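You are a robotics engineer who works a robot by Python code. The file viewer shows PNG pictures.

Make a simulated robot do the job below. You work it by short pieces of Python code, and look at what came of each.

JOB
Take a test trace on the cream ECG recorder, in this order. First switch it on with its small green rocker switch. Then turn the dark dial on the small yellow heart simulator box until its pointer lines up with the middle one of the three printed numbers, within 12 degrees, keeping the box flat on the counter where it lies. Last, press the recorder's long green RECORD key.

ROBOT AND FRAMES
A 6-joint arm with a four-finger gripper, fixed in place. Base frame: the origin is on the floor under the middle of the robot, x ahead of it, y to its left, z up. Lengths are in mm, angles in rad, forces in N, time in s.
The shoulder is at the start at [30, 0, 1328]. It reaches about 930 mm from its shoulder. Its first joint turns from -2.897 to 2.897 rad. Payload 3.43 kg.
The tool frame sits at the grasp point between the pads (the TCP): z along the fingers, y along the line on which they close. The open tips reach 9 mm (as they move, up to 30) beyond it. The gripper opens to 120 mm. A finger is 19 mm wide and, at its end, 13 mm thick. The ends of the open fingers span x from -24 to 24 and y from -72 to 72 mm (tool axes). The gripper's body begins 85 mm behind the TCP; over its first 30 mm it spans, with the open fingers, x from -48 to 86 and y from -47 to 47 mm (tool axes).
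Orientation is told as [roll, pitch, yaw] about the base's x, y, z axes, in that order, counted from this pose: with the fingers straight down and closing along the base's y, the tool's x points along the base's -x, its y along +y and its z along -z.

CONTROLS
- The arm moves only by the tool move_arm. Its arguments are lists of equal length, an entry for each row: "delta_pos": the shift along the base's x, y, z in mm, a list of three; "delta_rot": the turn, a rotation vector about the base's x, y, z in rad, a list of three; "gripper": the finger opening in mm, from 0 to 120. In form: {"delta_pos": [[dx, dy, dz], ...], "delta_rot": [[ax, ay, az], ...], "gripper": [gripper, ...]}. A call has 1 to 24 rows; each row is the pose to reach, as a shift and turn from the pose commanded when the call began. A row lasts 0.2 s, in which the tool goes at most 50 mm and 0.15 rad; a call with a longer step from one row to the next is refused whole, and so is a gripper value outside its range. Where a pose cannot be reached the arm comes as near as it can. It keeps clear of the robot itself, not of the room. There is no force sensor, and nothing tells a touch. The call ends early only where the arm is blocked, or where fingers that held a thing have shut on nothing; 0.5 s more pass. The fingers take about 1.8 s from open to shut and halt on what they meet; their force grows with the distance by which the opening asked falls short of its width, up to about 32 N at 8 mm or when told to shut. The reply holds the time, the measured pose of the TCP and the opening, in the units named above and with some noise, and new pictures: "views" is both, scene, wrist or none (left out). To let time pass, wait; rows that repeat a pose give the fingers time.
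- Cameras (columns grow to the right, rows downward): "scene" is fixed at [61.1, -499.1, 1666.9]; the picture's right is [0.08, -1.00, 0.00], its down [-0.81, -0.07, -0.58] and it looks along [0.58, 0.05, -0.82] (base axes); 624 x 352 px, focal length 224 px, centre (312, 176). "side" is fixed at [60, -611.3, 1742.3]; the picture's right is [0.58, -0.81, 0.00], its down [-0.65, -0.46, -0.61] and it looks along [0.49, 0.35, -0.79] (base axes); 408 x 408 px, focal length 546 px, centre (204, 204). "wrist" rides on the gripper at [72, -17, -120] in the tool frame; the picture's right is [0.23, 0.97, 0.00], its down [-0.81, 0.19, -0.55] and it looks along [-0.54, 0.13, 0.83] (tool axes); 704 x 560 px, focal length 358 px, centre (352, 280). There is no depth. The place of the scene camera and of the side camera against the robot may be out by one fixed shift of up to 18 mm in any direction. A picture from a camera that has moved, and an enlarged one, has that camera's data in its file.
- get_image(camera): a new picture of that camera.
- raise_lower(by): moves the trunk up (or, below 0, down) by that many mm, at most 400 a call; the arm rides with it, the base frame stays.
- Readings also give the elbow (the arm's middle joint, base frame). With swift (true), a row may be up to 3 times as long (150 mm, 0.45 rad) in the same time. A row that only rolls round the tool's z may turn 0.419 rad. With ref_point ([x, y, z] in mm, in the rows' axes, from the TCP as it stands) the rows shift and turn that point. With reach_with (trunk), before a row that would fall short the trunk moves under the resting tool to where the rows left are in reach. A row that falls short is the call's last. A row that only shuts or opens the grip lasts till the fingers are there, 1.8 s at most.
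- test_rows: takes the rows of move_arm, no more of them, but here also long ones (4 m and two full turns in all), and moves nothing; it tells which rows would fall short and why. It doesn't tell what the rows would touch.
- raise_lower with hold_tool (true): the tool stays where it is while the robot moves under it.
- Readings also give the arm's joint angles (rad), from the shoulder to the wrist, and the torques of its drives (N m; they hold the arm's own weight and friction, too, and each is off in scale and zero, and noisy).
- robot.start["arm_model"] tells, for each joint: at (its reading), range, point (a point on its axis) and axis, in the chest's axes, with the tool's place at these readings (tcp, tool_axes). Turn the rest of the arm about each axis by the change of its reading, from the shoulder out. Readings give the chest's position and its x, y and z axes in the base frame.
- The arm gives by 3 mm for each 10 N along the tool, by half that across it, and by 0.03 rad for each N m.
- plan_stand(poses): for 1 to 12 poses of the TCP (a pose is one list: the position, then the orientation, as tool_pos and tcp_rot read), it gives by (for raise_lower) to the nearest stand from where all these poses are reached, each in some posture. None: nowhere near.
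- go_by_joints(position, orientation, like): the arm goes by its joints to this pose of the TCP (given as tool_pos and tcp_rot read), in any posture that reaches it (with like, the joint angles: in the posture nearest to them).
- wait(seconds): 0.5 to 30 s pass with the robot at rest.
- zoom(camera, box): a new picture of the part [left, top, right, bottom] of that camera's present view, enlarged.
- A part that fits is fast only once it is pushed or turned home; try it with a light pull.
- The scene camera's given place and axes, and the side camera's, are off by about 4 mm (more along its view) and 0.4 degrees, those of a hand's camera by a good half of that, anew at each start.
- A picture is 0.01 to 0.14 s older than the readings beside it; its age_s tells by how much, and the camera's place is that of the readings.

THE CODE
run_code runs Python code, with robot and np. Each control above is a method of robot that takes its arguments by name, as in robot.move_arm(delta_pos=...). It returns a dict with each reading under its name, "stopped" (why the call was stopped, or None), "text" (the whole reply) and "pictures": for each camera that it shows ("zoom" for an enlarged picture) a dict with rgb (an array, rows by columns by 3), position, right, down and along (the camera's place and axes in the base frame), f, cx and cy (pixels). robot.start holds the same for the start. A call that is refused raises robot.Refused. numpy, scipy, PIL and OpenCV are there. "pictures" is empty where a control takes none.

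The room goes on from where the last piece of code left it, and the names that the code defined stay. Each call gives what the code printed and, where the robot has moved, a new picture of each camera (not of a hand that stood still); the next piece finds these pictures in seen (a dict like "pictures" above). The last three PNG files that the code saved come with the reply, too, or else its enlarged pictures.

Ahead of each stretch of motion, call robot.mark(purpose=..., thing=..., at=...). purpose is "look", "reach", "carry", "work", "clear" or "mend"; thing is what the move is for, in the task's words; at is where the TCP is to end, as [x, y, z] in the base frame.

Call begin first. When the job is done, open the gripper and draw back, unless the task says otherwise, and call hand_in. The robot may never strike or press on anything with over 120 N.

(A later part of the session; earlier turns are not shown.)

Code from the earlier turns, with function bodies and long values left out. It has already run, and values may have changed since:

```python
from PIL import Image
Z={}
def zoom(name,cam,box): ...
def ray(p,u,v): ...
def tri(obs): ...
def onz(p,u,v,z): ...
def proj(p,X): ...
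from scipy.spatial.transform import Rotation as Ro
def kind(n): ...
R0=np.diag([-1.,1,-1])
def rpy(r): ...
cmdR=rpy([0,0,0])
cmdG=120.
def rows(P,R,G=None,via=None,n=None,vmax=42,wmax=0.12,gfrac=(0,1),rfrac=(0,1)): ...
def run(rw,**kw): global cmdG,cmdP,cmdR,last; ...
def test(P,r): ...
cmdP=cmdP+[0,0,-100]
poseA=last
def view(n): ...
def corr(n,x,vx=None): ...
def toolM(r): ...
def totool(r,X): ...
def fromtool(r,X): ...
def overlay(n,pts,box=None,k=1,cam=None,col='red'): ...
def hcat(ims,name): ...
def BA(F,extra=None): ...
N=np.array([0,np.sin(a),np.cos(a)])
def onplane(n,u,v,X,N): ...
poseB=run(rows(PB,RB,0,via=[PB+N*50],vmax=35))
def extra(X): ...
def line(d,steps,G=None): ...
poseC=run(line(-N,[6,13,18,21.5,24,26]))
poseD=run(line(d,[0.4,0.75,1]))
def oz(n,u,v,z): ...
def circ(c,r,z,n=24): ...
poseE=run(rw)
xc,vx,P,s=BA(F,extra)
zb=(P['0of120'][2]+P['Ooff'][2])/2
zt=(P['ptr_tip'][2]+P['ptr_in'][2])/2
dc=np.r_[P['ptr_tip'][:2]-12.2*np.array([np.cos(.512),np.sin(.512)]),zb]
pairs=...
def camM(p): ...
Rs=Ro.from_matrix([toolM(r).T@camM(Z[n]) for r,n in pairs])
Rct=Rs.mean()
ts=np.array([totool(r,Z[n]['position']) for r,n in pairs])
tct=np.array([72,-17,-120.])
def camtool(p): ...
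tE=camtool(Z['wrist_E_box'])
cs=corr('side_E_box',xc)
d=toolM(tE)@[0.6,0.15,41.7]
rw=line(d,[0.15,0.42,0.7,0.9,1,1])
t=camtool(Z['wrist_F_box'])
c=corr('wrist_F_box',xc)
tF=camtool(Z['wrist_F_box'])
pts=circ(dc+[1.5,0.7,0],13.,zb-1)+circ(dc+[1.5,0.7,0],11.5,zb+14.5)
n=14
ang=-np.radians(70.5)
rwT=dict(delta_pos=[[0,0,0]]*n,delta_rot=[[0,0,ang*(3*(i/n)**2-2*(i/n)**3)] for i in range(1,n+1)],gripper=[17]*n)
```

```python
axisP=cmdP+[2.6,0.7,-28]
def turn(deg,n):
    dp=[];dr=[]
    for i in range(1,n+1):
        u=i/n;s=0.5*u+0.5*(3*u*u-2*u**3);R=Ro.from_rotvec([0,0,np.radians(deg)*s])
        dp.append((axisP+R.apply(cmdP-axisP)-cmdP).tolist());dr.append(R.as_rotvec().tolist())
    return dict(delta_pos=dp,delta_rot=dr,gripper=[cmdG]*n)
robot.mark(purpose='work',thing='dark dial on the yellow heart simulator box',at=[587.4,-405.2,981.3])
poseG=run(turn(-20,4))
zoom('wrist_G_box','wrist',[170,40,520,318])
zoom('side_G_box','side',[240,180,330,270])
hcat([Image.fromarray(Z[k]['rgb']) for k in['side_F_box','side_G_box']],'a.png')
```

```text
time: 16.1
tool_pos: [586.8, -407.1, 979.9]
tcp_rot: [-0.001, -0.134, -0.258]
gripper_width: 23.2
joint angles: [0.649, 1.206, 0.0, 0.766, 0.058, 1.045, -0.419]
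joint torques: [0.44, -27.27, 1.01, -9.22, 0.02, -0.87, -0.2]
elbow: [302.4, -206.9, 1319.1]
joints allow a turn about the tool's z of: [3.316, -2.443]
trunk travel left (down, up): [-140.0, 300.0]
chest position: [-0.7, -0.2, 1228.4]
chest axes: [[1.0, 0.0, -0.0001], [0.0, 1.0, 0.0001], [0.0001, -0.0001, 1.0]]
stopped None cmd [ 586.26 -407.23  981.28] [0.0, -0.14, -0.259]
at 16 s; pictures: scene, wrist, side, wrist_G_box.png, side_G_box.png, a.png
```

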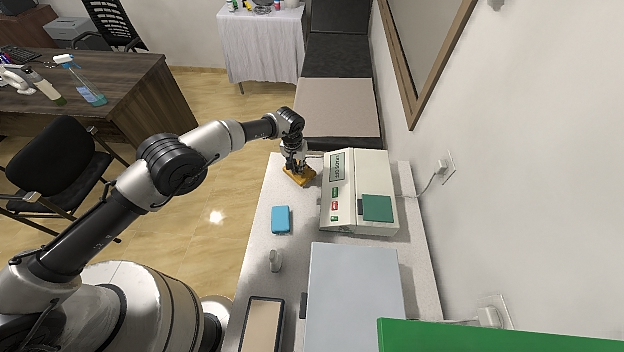

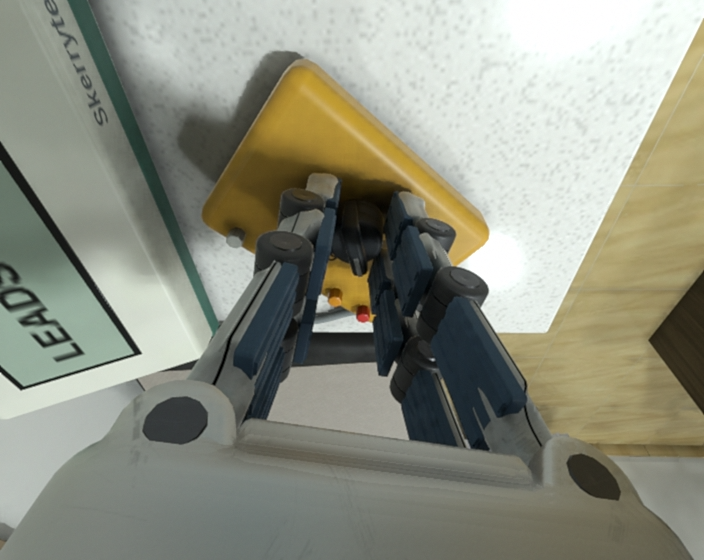

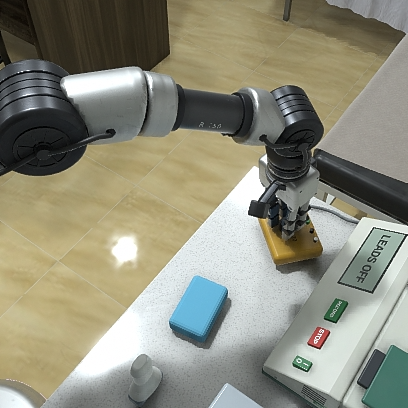

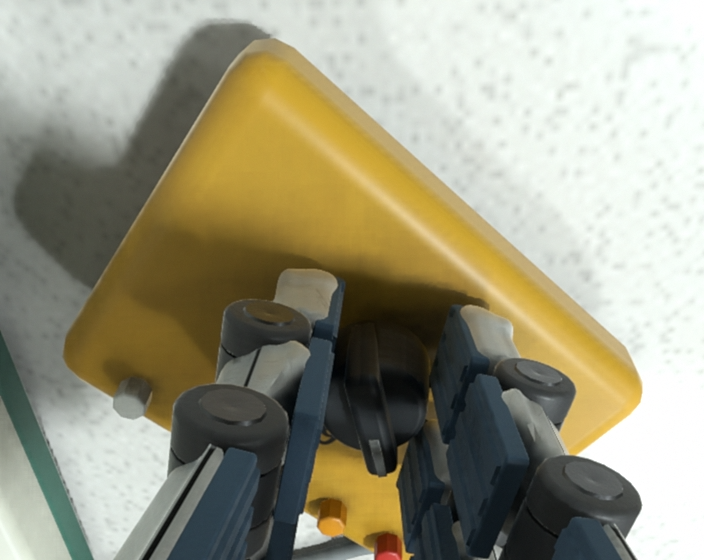

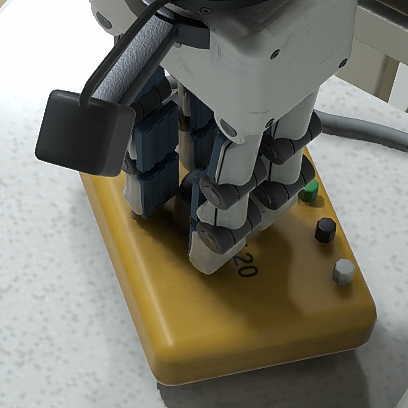

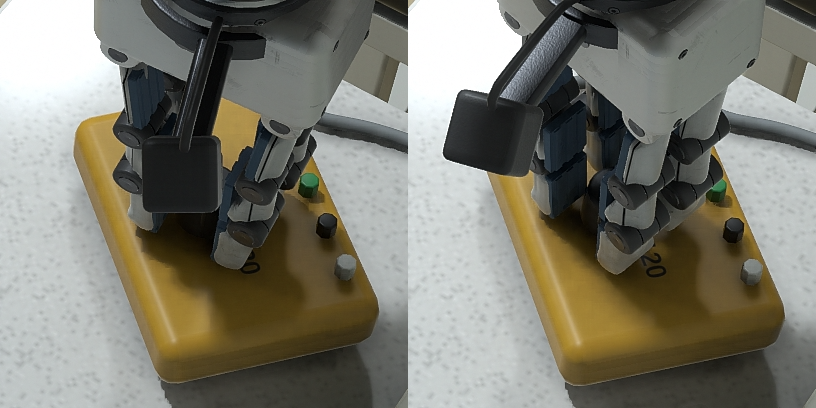

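```python
poseH=run(turn(-51,9))
zoom('wrist_H_box','wrist',[190,90,540,368])
zoom('side_H_box','side',[240,180,330,270])
zoom('wrist_H_dial','wrist',[280,190,460,333])
```

```text
time: 18.4
tool_pos: [587.4, -406.0, 980.7]
tcp_rot: [0.004, -0.14, -1.15]
gripper_width: 23.2
joint angles: [0.604, 1.213, 0.0, 0.752, -0.08, 1.056, 0.583]
joint torques: [2.39, -26.96, 1.18, -9.48, -0.57, -0.96, -0.14]
elbow: [314.0, -197.4, 1316.9]
joints allow a turn about the tool's z of: [2.443, -3.491]
trunk travel left (down, up): [-140.0, 300.0]
chest position: [-0.9, 0.2, 1228.4]
chest axes: [[1.0, 0.0, 0.0001], [0.0, 1.0, -0.0003], [-0.0001, 0.0003, 1.0]]
stopped None cmd [ 587.43 -405.23  981.28] [0.0, -0.14, -1.149]
at 18 s; pictures: scene, wrist, side, wrist_H_box.png, side_H_box.png, wrist_H_dial.png
```

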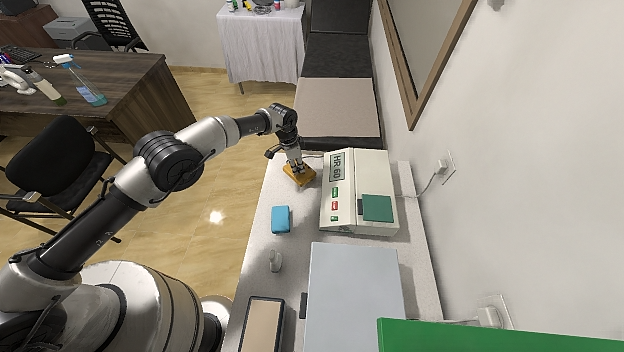

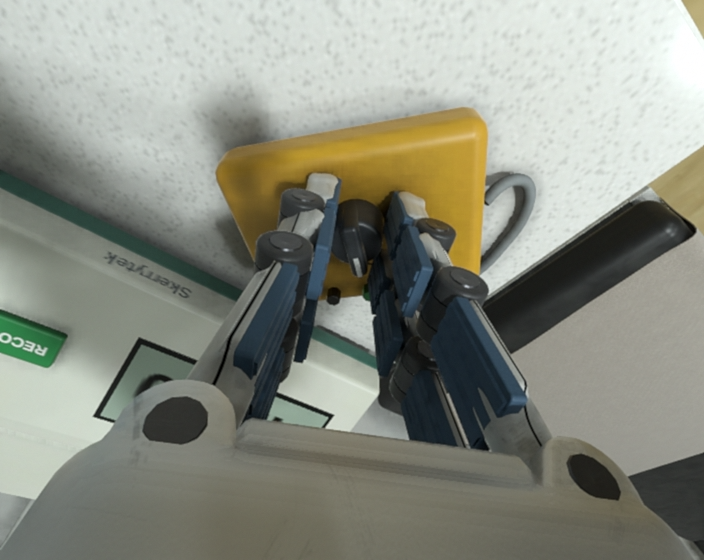

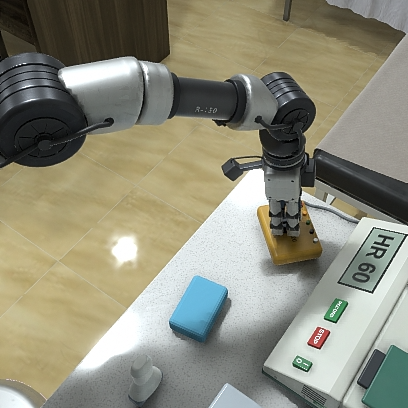

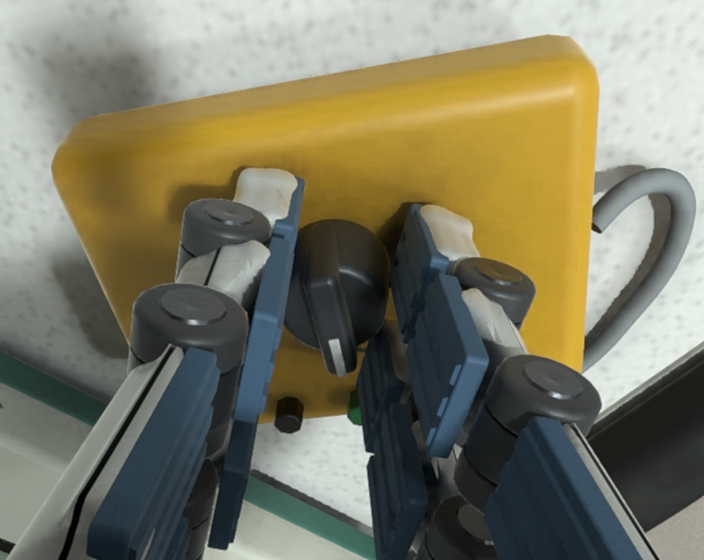

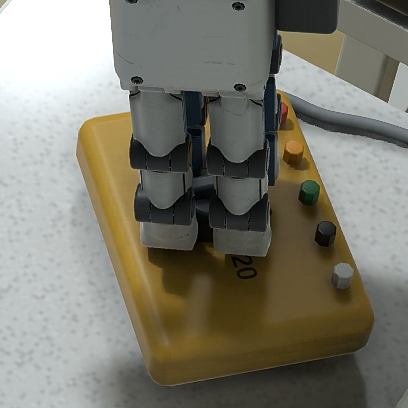

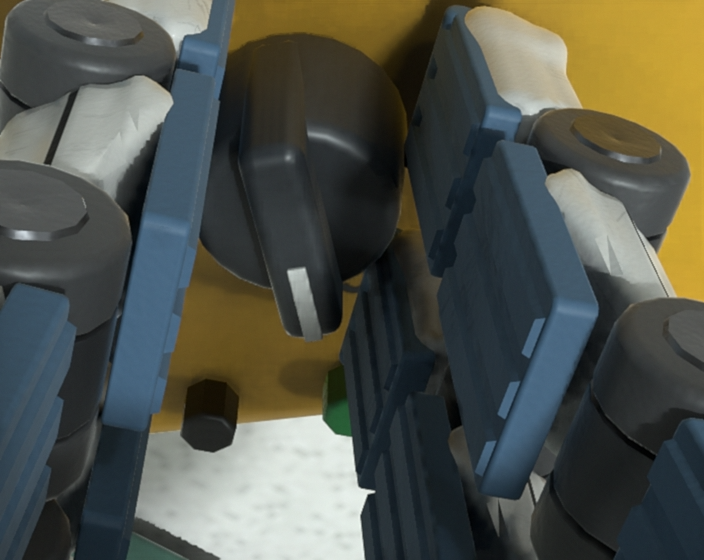

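```python
def az(v):return float(np.degrees(np.arctan2(v[1],v[0])))
c=corr('wrist_H_dial',xc)
print('pointer',az(onz(c,313,339.5,970)-onz(c,296,268,970)))
zp=P['white'][2]
print('posts before',az(oz('side_box',276,109,zp)-oz('side_box',340,244,zp))-90,'now',az(oz('side_H_box',294,148,zp)-oz('side_H_box',344,271,zp))-90)
c2=corr('wrist_H_box',xc);print('edge',az(onz(c2,585,350,zb-3)-onz(c2,598,90,zb-3)))
print('white moved',oz('side_H_box',344,271,zp)-oz('side_box',340,244,zp))
print([onplane('wrist_A_keys',u,v,P['stop'],N) for u,v in[(368,362),(289,349),(287,407),(363,417),(352,543),(280,535)]],P['rec'],P['I'],P['O'])
print(totool(camtool(Z['wrist_D_keys']),P['scr_nl']),[(fromtool(camtool(Z[n]),[15.5,6,27])-P['scr_nl'])@N for n in['wrist_C_keys','wrist_D_keys']])
```

```text
pointer -41.891770863648574
posts before -39.292239133186385 now -42.235342464841025
edge -41.79745003516354
white moved [-4.35 -0.84  0.  ]
[array([ 439.23, -547.55,  974.3 ]), array([ 439.46, -567.27,  983.08]), array([ 456.43, -567.13,  983.02]), array([ 455.61, -547.56,  974.31]), array([ 497.54, -547.44,  974.26]), array([ 498.52, -567.49,  983.18])] [ 477.96 -557.49  978.84] [ 373.44 -559.66  984.09] [ 373.52 -550.7   977.7 ]
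[-134.96   48.48   54.9 ] [np.float64(5.848650075625421), np.float64(3.068248941961482)]
at 18 s; pictures: none, as the robot has not moved
```

```python
MH=cmdR.as_matrix()@R0
d=-MH[:,2]*42
robot.mark(purpose='clear',thing='dark dial on the yellow heart simulator box',at=(cmdP+d).tolist())
poseI=run(line(d,[0,0.12,0.4,0.75,1],G=38))
zoom('wrist_I_box','wrist',[260,100,480,275])
zoom('side_I_box','side',[240,180,330,270])
```

```text
time: 21.0
tool_pos: [585.5, -401.1, 1023.7]
tcp_rot: [0.004, -0.138, -1.148]
gripper_width: 37.4
joint angles: [0.599, 1.133, 0.0, 0.785, -0.079, 1.105, 0.583]
joint torques: [0.11, -24.94, 1.18, -9.29, -0.29, -0.46, -0.2]
elbow: [308.2, -188.9, 1345.6]
joints allow a turn about the tool's z of: [2.443, -3.491]
trunk travel left (down, up): [-140.0, 300.0]
chest position: [-0.8, -0.2, 1228.4]
chest axes: [[1.0, 0.0, 0.0], [0.0, 1.0, 0.0001], [0.0, -0.0001, 1.0]]
stopped None cmd [ 585.03 -399.88 1022.87] [0.0, -0.14, -1.149]
at 21 s; pictures: scene, wrist, side, wrist_I_box.png, side_I_box.png
```

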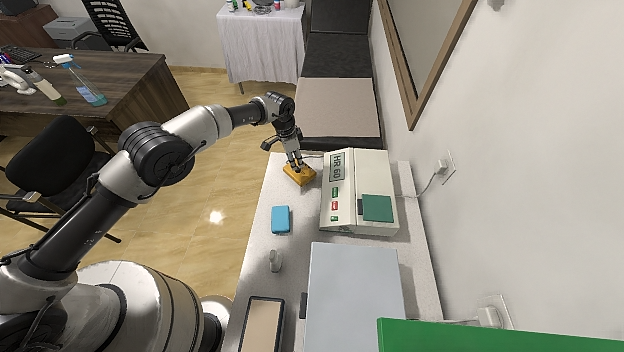

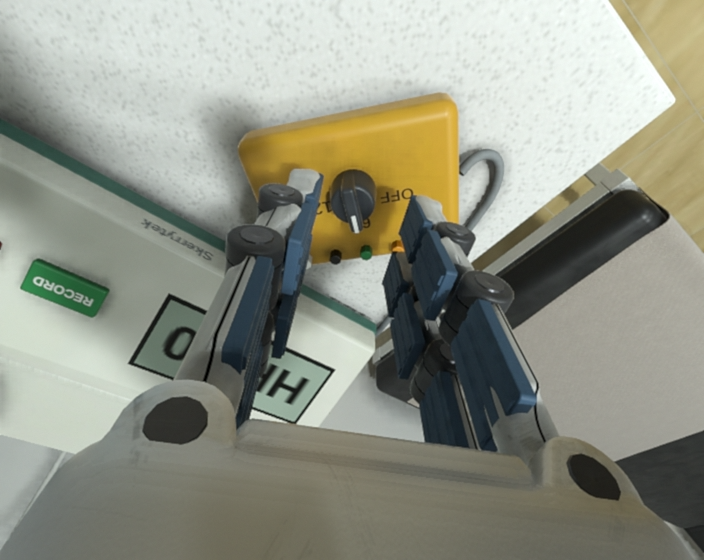

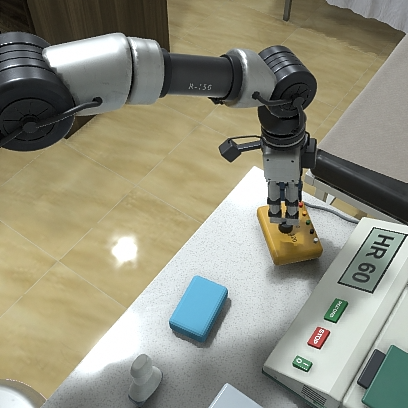

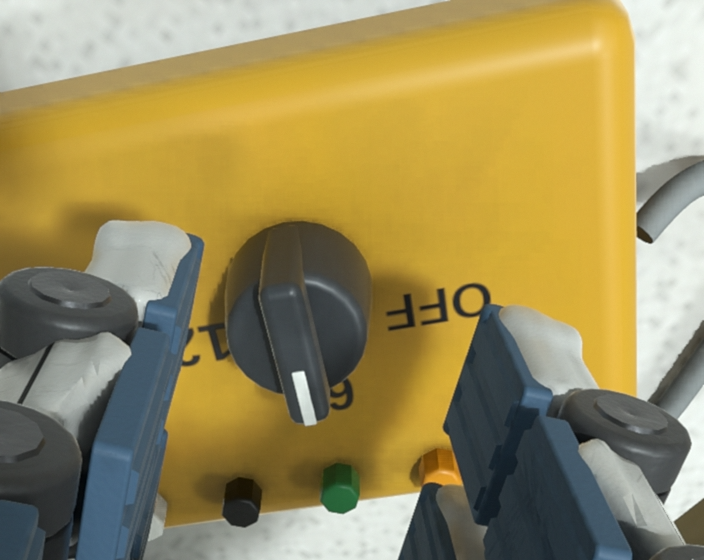

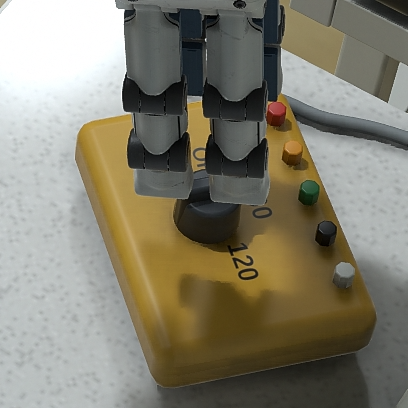

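```python
c=corr('wrist_I_box',xc)
print('pointer',az(onz(c,310,424,970)-onz(c,297.5,372,970)),'box',az(onz(c,439,469,zp)-onz(c,241,508,zp))-90)
Z['wrist_I_full']=seen['wrist'];print('RECORD seen at',onplane('wrist_I_full',63,291,P['rec'],N),P['rec'])
key=np.array([477,-557.4,978.8])
RK=rpy([-np.radians(24),0,0])
PK=key+[2,0,0]+N*26.5
PJ=PK+N*18
rw=rows(PJ,RK,0,via=[cmdP+[-15,-10,45],PJ+N*55],gfrac=(0.1,0.7),rfrac=(0.0,0.95),wmax=0.14)
print(len(rw['gripper']),robot.test_rows(**rw)['text'])
robot.mark(purpose='reach',thing='long green RECORD key',at=PK.tolist())
poseJ=run(rw)
zoom('wrist_J_keys','wrist',[260,70,480,245])
zoom('side_J_keys','side',[290,270,380,360])
```

```text
pointer -40.901260233369605 box -37.83236987104788
RECORD seen at [ 480.3  -555.73  978.06] [ 477.96 -557.49  978.84]
14 every row is in reach
time: 24.1
tool_pos: [478.6, -540.2, 1018.2]
tcp_rot: [-0.418, 0.0, -0.002]
gripper_width: 0.0
joint angles: [0.775, 1.051, 0.0, 1.031, -0.417, 0.801, -0.518]
joint torques: [0.46, -24.61, 1.08, -8.58, -0.88, -0.83, 0.06]
elbow: [262.7, -228.4, 1372.1]
joints allow a turn about the tool's z of: [3.491, -2.443]
trunk travel left (down, up): [-140.0, 300.0]
chest position: [-0.8, -0.1, 1228.4]
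chest axes: [[1.0, 0.0, 0.0], [0.0, 1.0, 0.0], [0.0, 0.0, 1.0]]
stopped None cmd [ 479.   -539.3  1019.45] [-0.419, 0.0, 0.0]
at 24 s; pictures: scene, wrist, side, wrist_J_keys.png, side_J_keys.png
```

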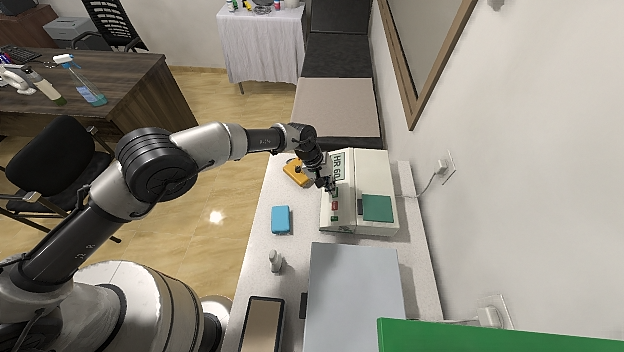

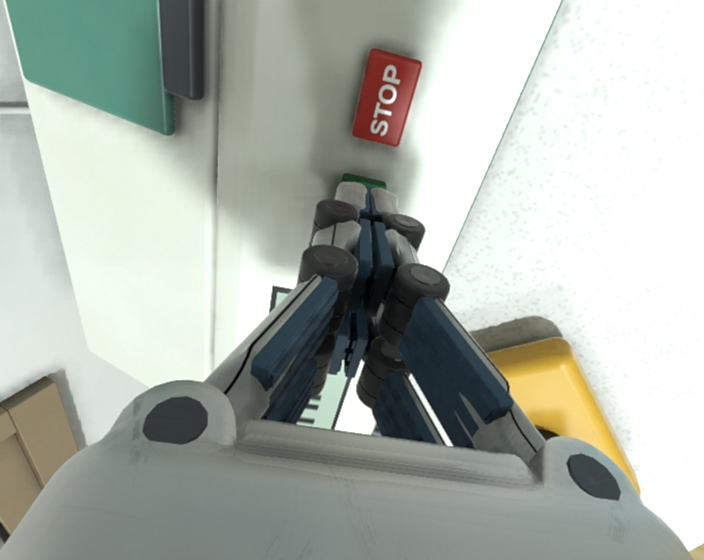

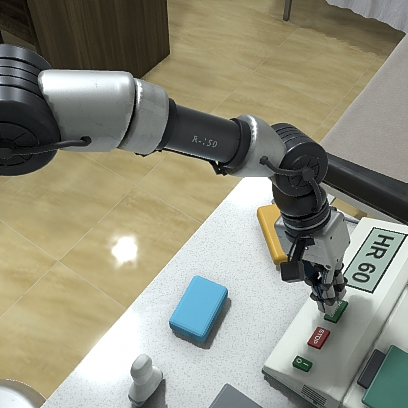

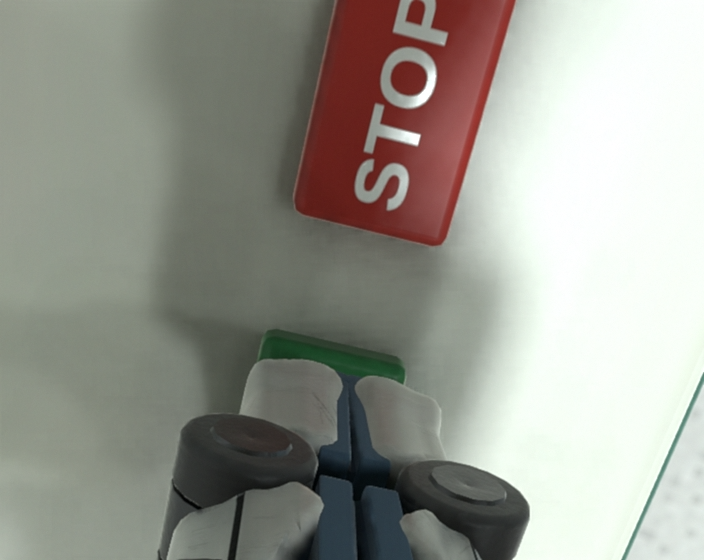

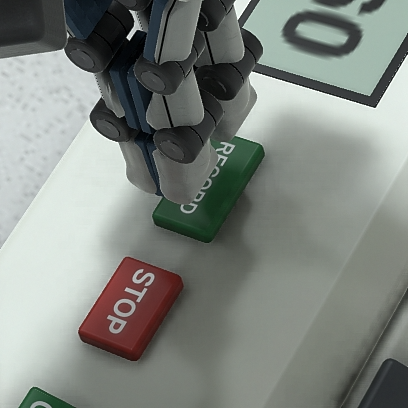

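```python
tJ=camtool(Z['wrist_J_keys'])
e=[totool(tJ,onplane('wrist_J_keys',u,v,P['stop']-N*1,N)) for u,v in[(293,212),(444,247)]];print(e,totool(tJ,key))
assert abs(e[0][1]+e[1][1])/2<3 and e[0][0]>33
robot.mark(purpose='work',thing='long green RECORD key',at=(cmdP-N*24.5).tolist())
poseK=run(line(-N,[6,12,17,20.5,23,24.5]))
zoom('wrist_K_keys','wrist',[260,70,480,245])
zoom('side_K_keys','side',[290,270,380,360])
zoom('side_K_rec','side',[268,208,408,348])
```

```text
[array([ 38.22, -10.11,  43.65]), array([38.48, 11.12, 43.67])] [ 1.92  0.1  42.6 ]
time: 25.5
tool_pos: [479.6, -550.0, 999.1]
tcp_rot: [-0.422, -0.002, -0.004]
gripper_width: 0.0
joint angles: [0.784, 1.107, 0.0, 0.979, -0.417, 0.794, -0.525]
joint torques: [1.15, -22.75, 0.75, -8.34, -0.74, -0.9, -0.15]
elbow: [264.9, -236.1, 1350.1]
joints allow a turn about the tool's z of: [3.491, -2.443]
trunk travel left (down, up): [-140.0, 300.0]
chest position: [-1.0, 0.2, 1228.5]
chest axes: [[1.0, 0.0, 0.0002], [0.0, 1.0, -0.0003], [-0.0002, 0.0003, 1.0]]
stopped None cmd [ 479.   -549.27  997.07] [-0.419, 0.0, 0.0]
at 26 s; pictures: scene, wrist, side, wrist_K_keys.png, side_K_keys.png, side_K_rec.png
```

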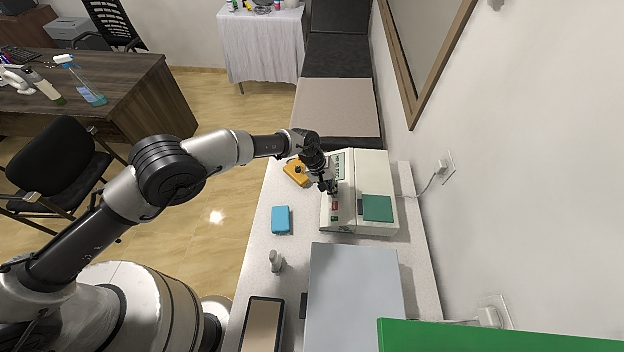

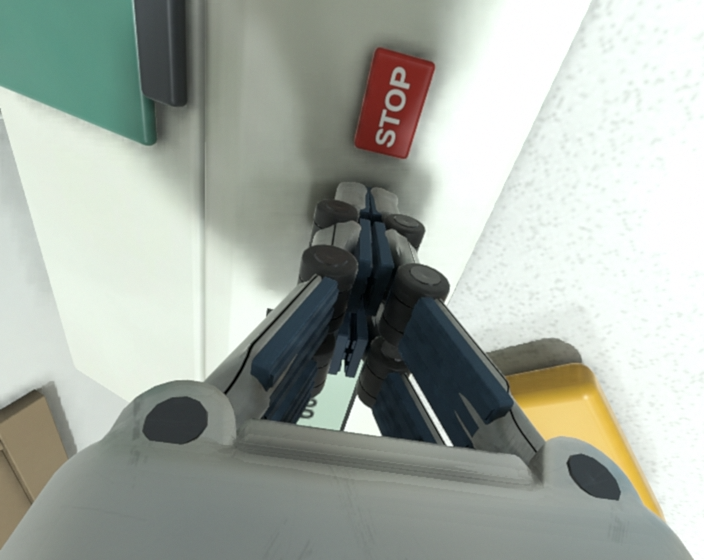

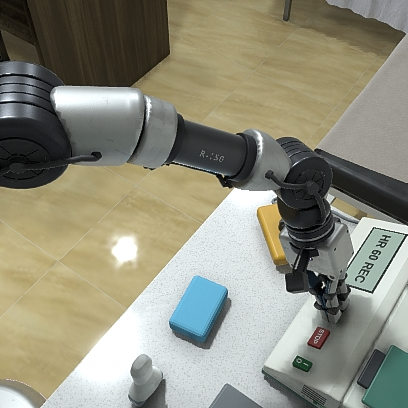

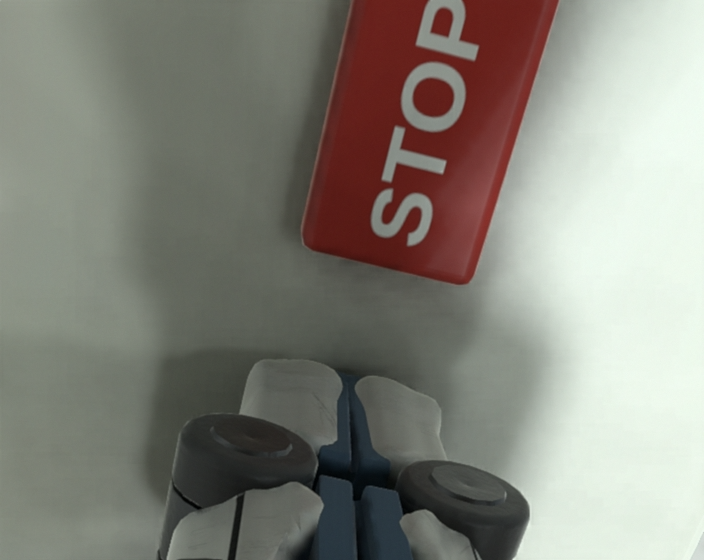

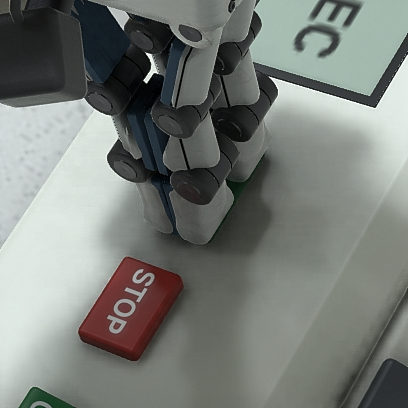

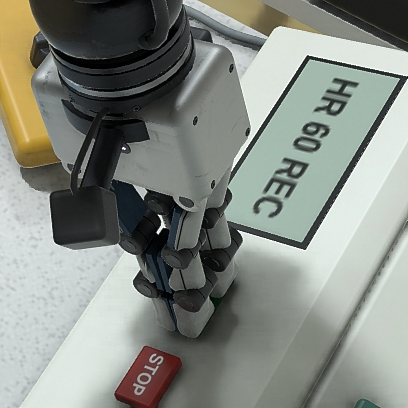

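```python
PL=cmdP+N*220
robot.mark(purpose='clear',thing='long green RECORD key',at=PL.tolist())
poseL=run(rows(PL,cmdR,120,gfrac=(0.25,1),n=10))
zoom('side_L_rec','side',[228,208,408,388])
zoom('scene_L_box','scene',[268,152,332,188])
zoom('side_L_box','side',[250,190,330,270])
```

```text
time: 27.9
tool_pos: [479.2, -459.0, 1200.4]
tcp_rot: [-0.421, -0.005, 0.003]
gripper_width: 119.8
joint angles: [0.675, 0.675, 0.0, 1.178, -0.374, 1.044, -0.525]
joint torques: [0.36, -20.74, 1.46, -8.71, -0.8, -0.58, -0.04]
elbow: [226.4, -156.1, 1479.4]
joints allow a turn about the tool's z of: [3.491, -2.443]
trunk travel left (down, up): [-140.0, 300.0]
chest position: [-0.8, 0.0, 1228.4]
chest axes: [[1.0, 0.0, 0.0], [0.0, 1.0, -0.0001], [0.0, 0.0001, 1.0]]
stopped None cmd [ 479.   -459.78 1198.05] [-0.419, 0.0, 0.0]
at 28 s; pictures: scene, wrist, side, side_L_rec.png, scene_L_box.png, side_L_box.png
```

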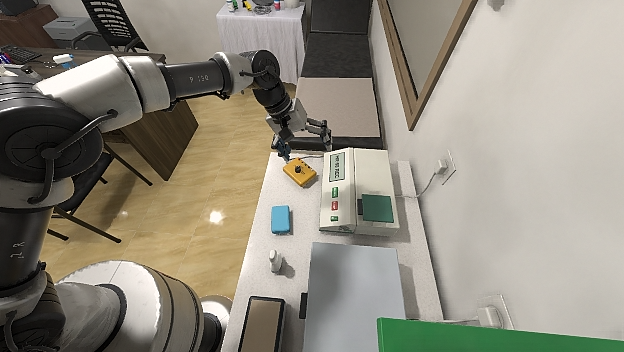

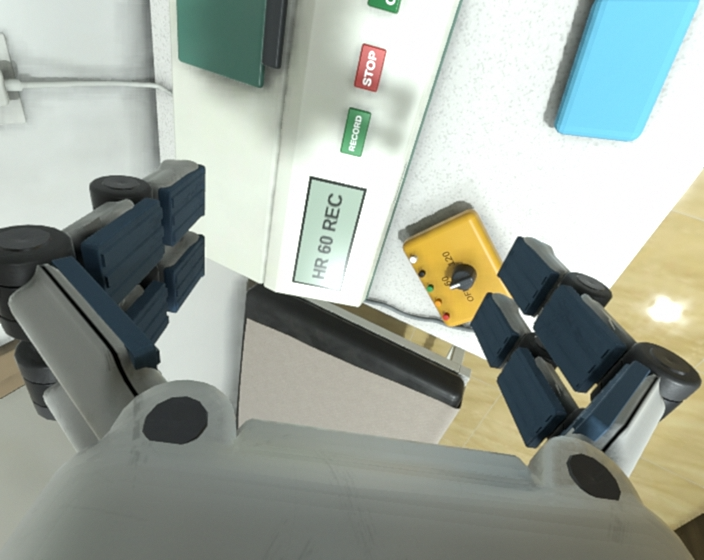

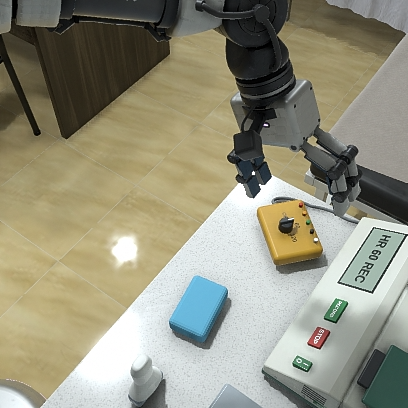

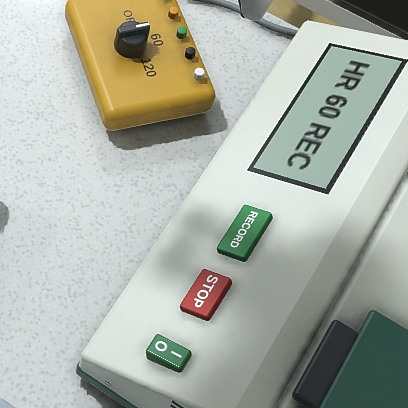

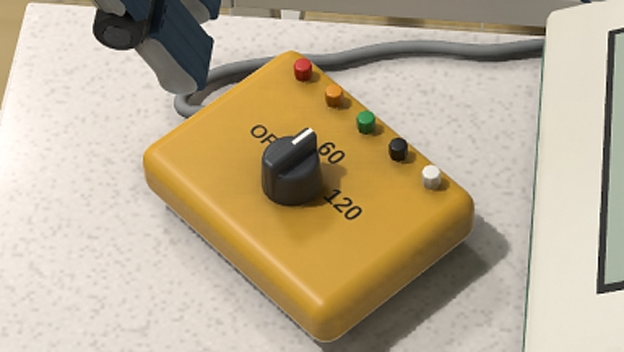

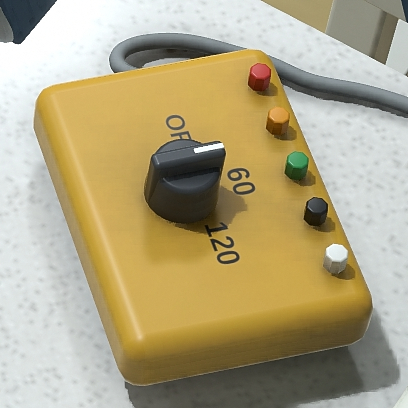

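```python
tp=oz('side_L_box',224,146,zt);ti=oz('side_L_box',194,150,zt);u=(tp-ti)/np.linalg.norm(tp-ti);cc=tp-12.2*u
print('pointer',az(u),'label',az(oz('side_L_box',241,182,zb)-cc),'box shift',(cc-dc)[:2])
print('box turn',az(oz('side_L_box',260,73,zp)-oz('side_L_box',337,254,zp))-az(oz('side_box',258,65,zp)-oz('side_box',340,244,zp)))
```

```text
pointer -45.310703281655385 label -43.722223803910225 box shift [-1.61 -0.5 ]
box turn -1.383257623625802
at 28 s; pictures: none, as the robot has not moved
```

Request:
hand_in()

```text
Handed in.
```

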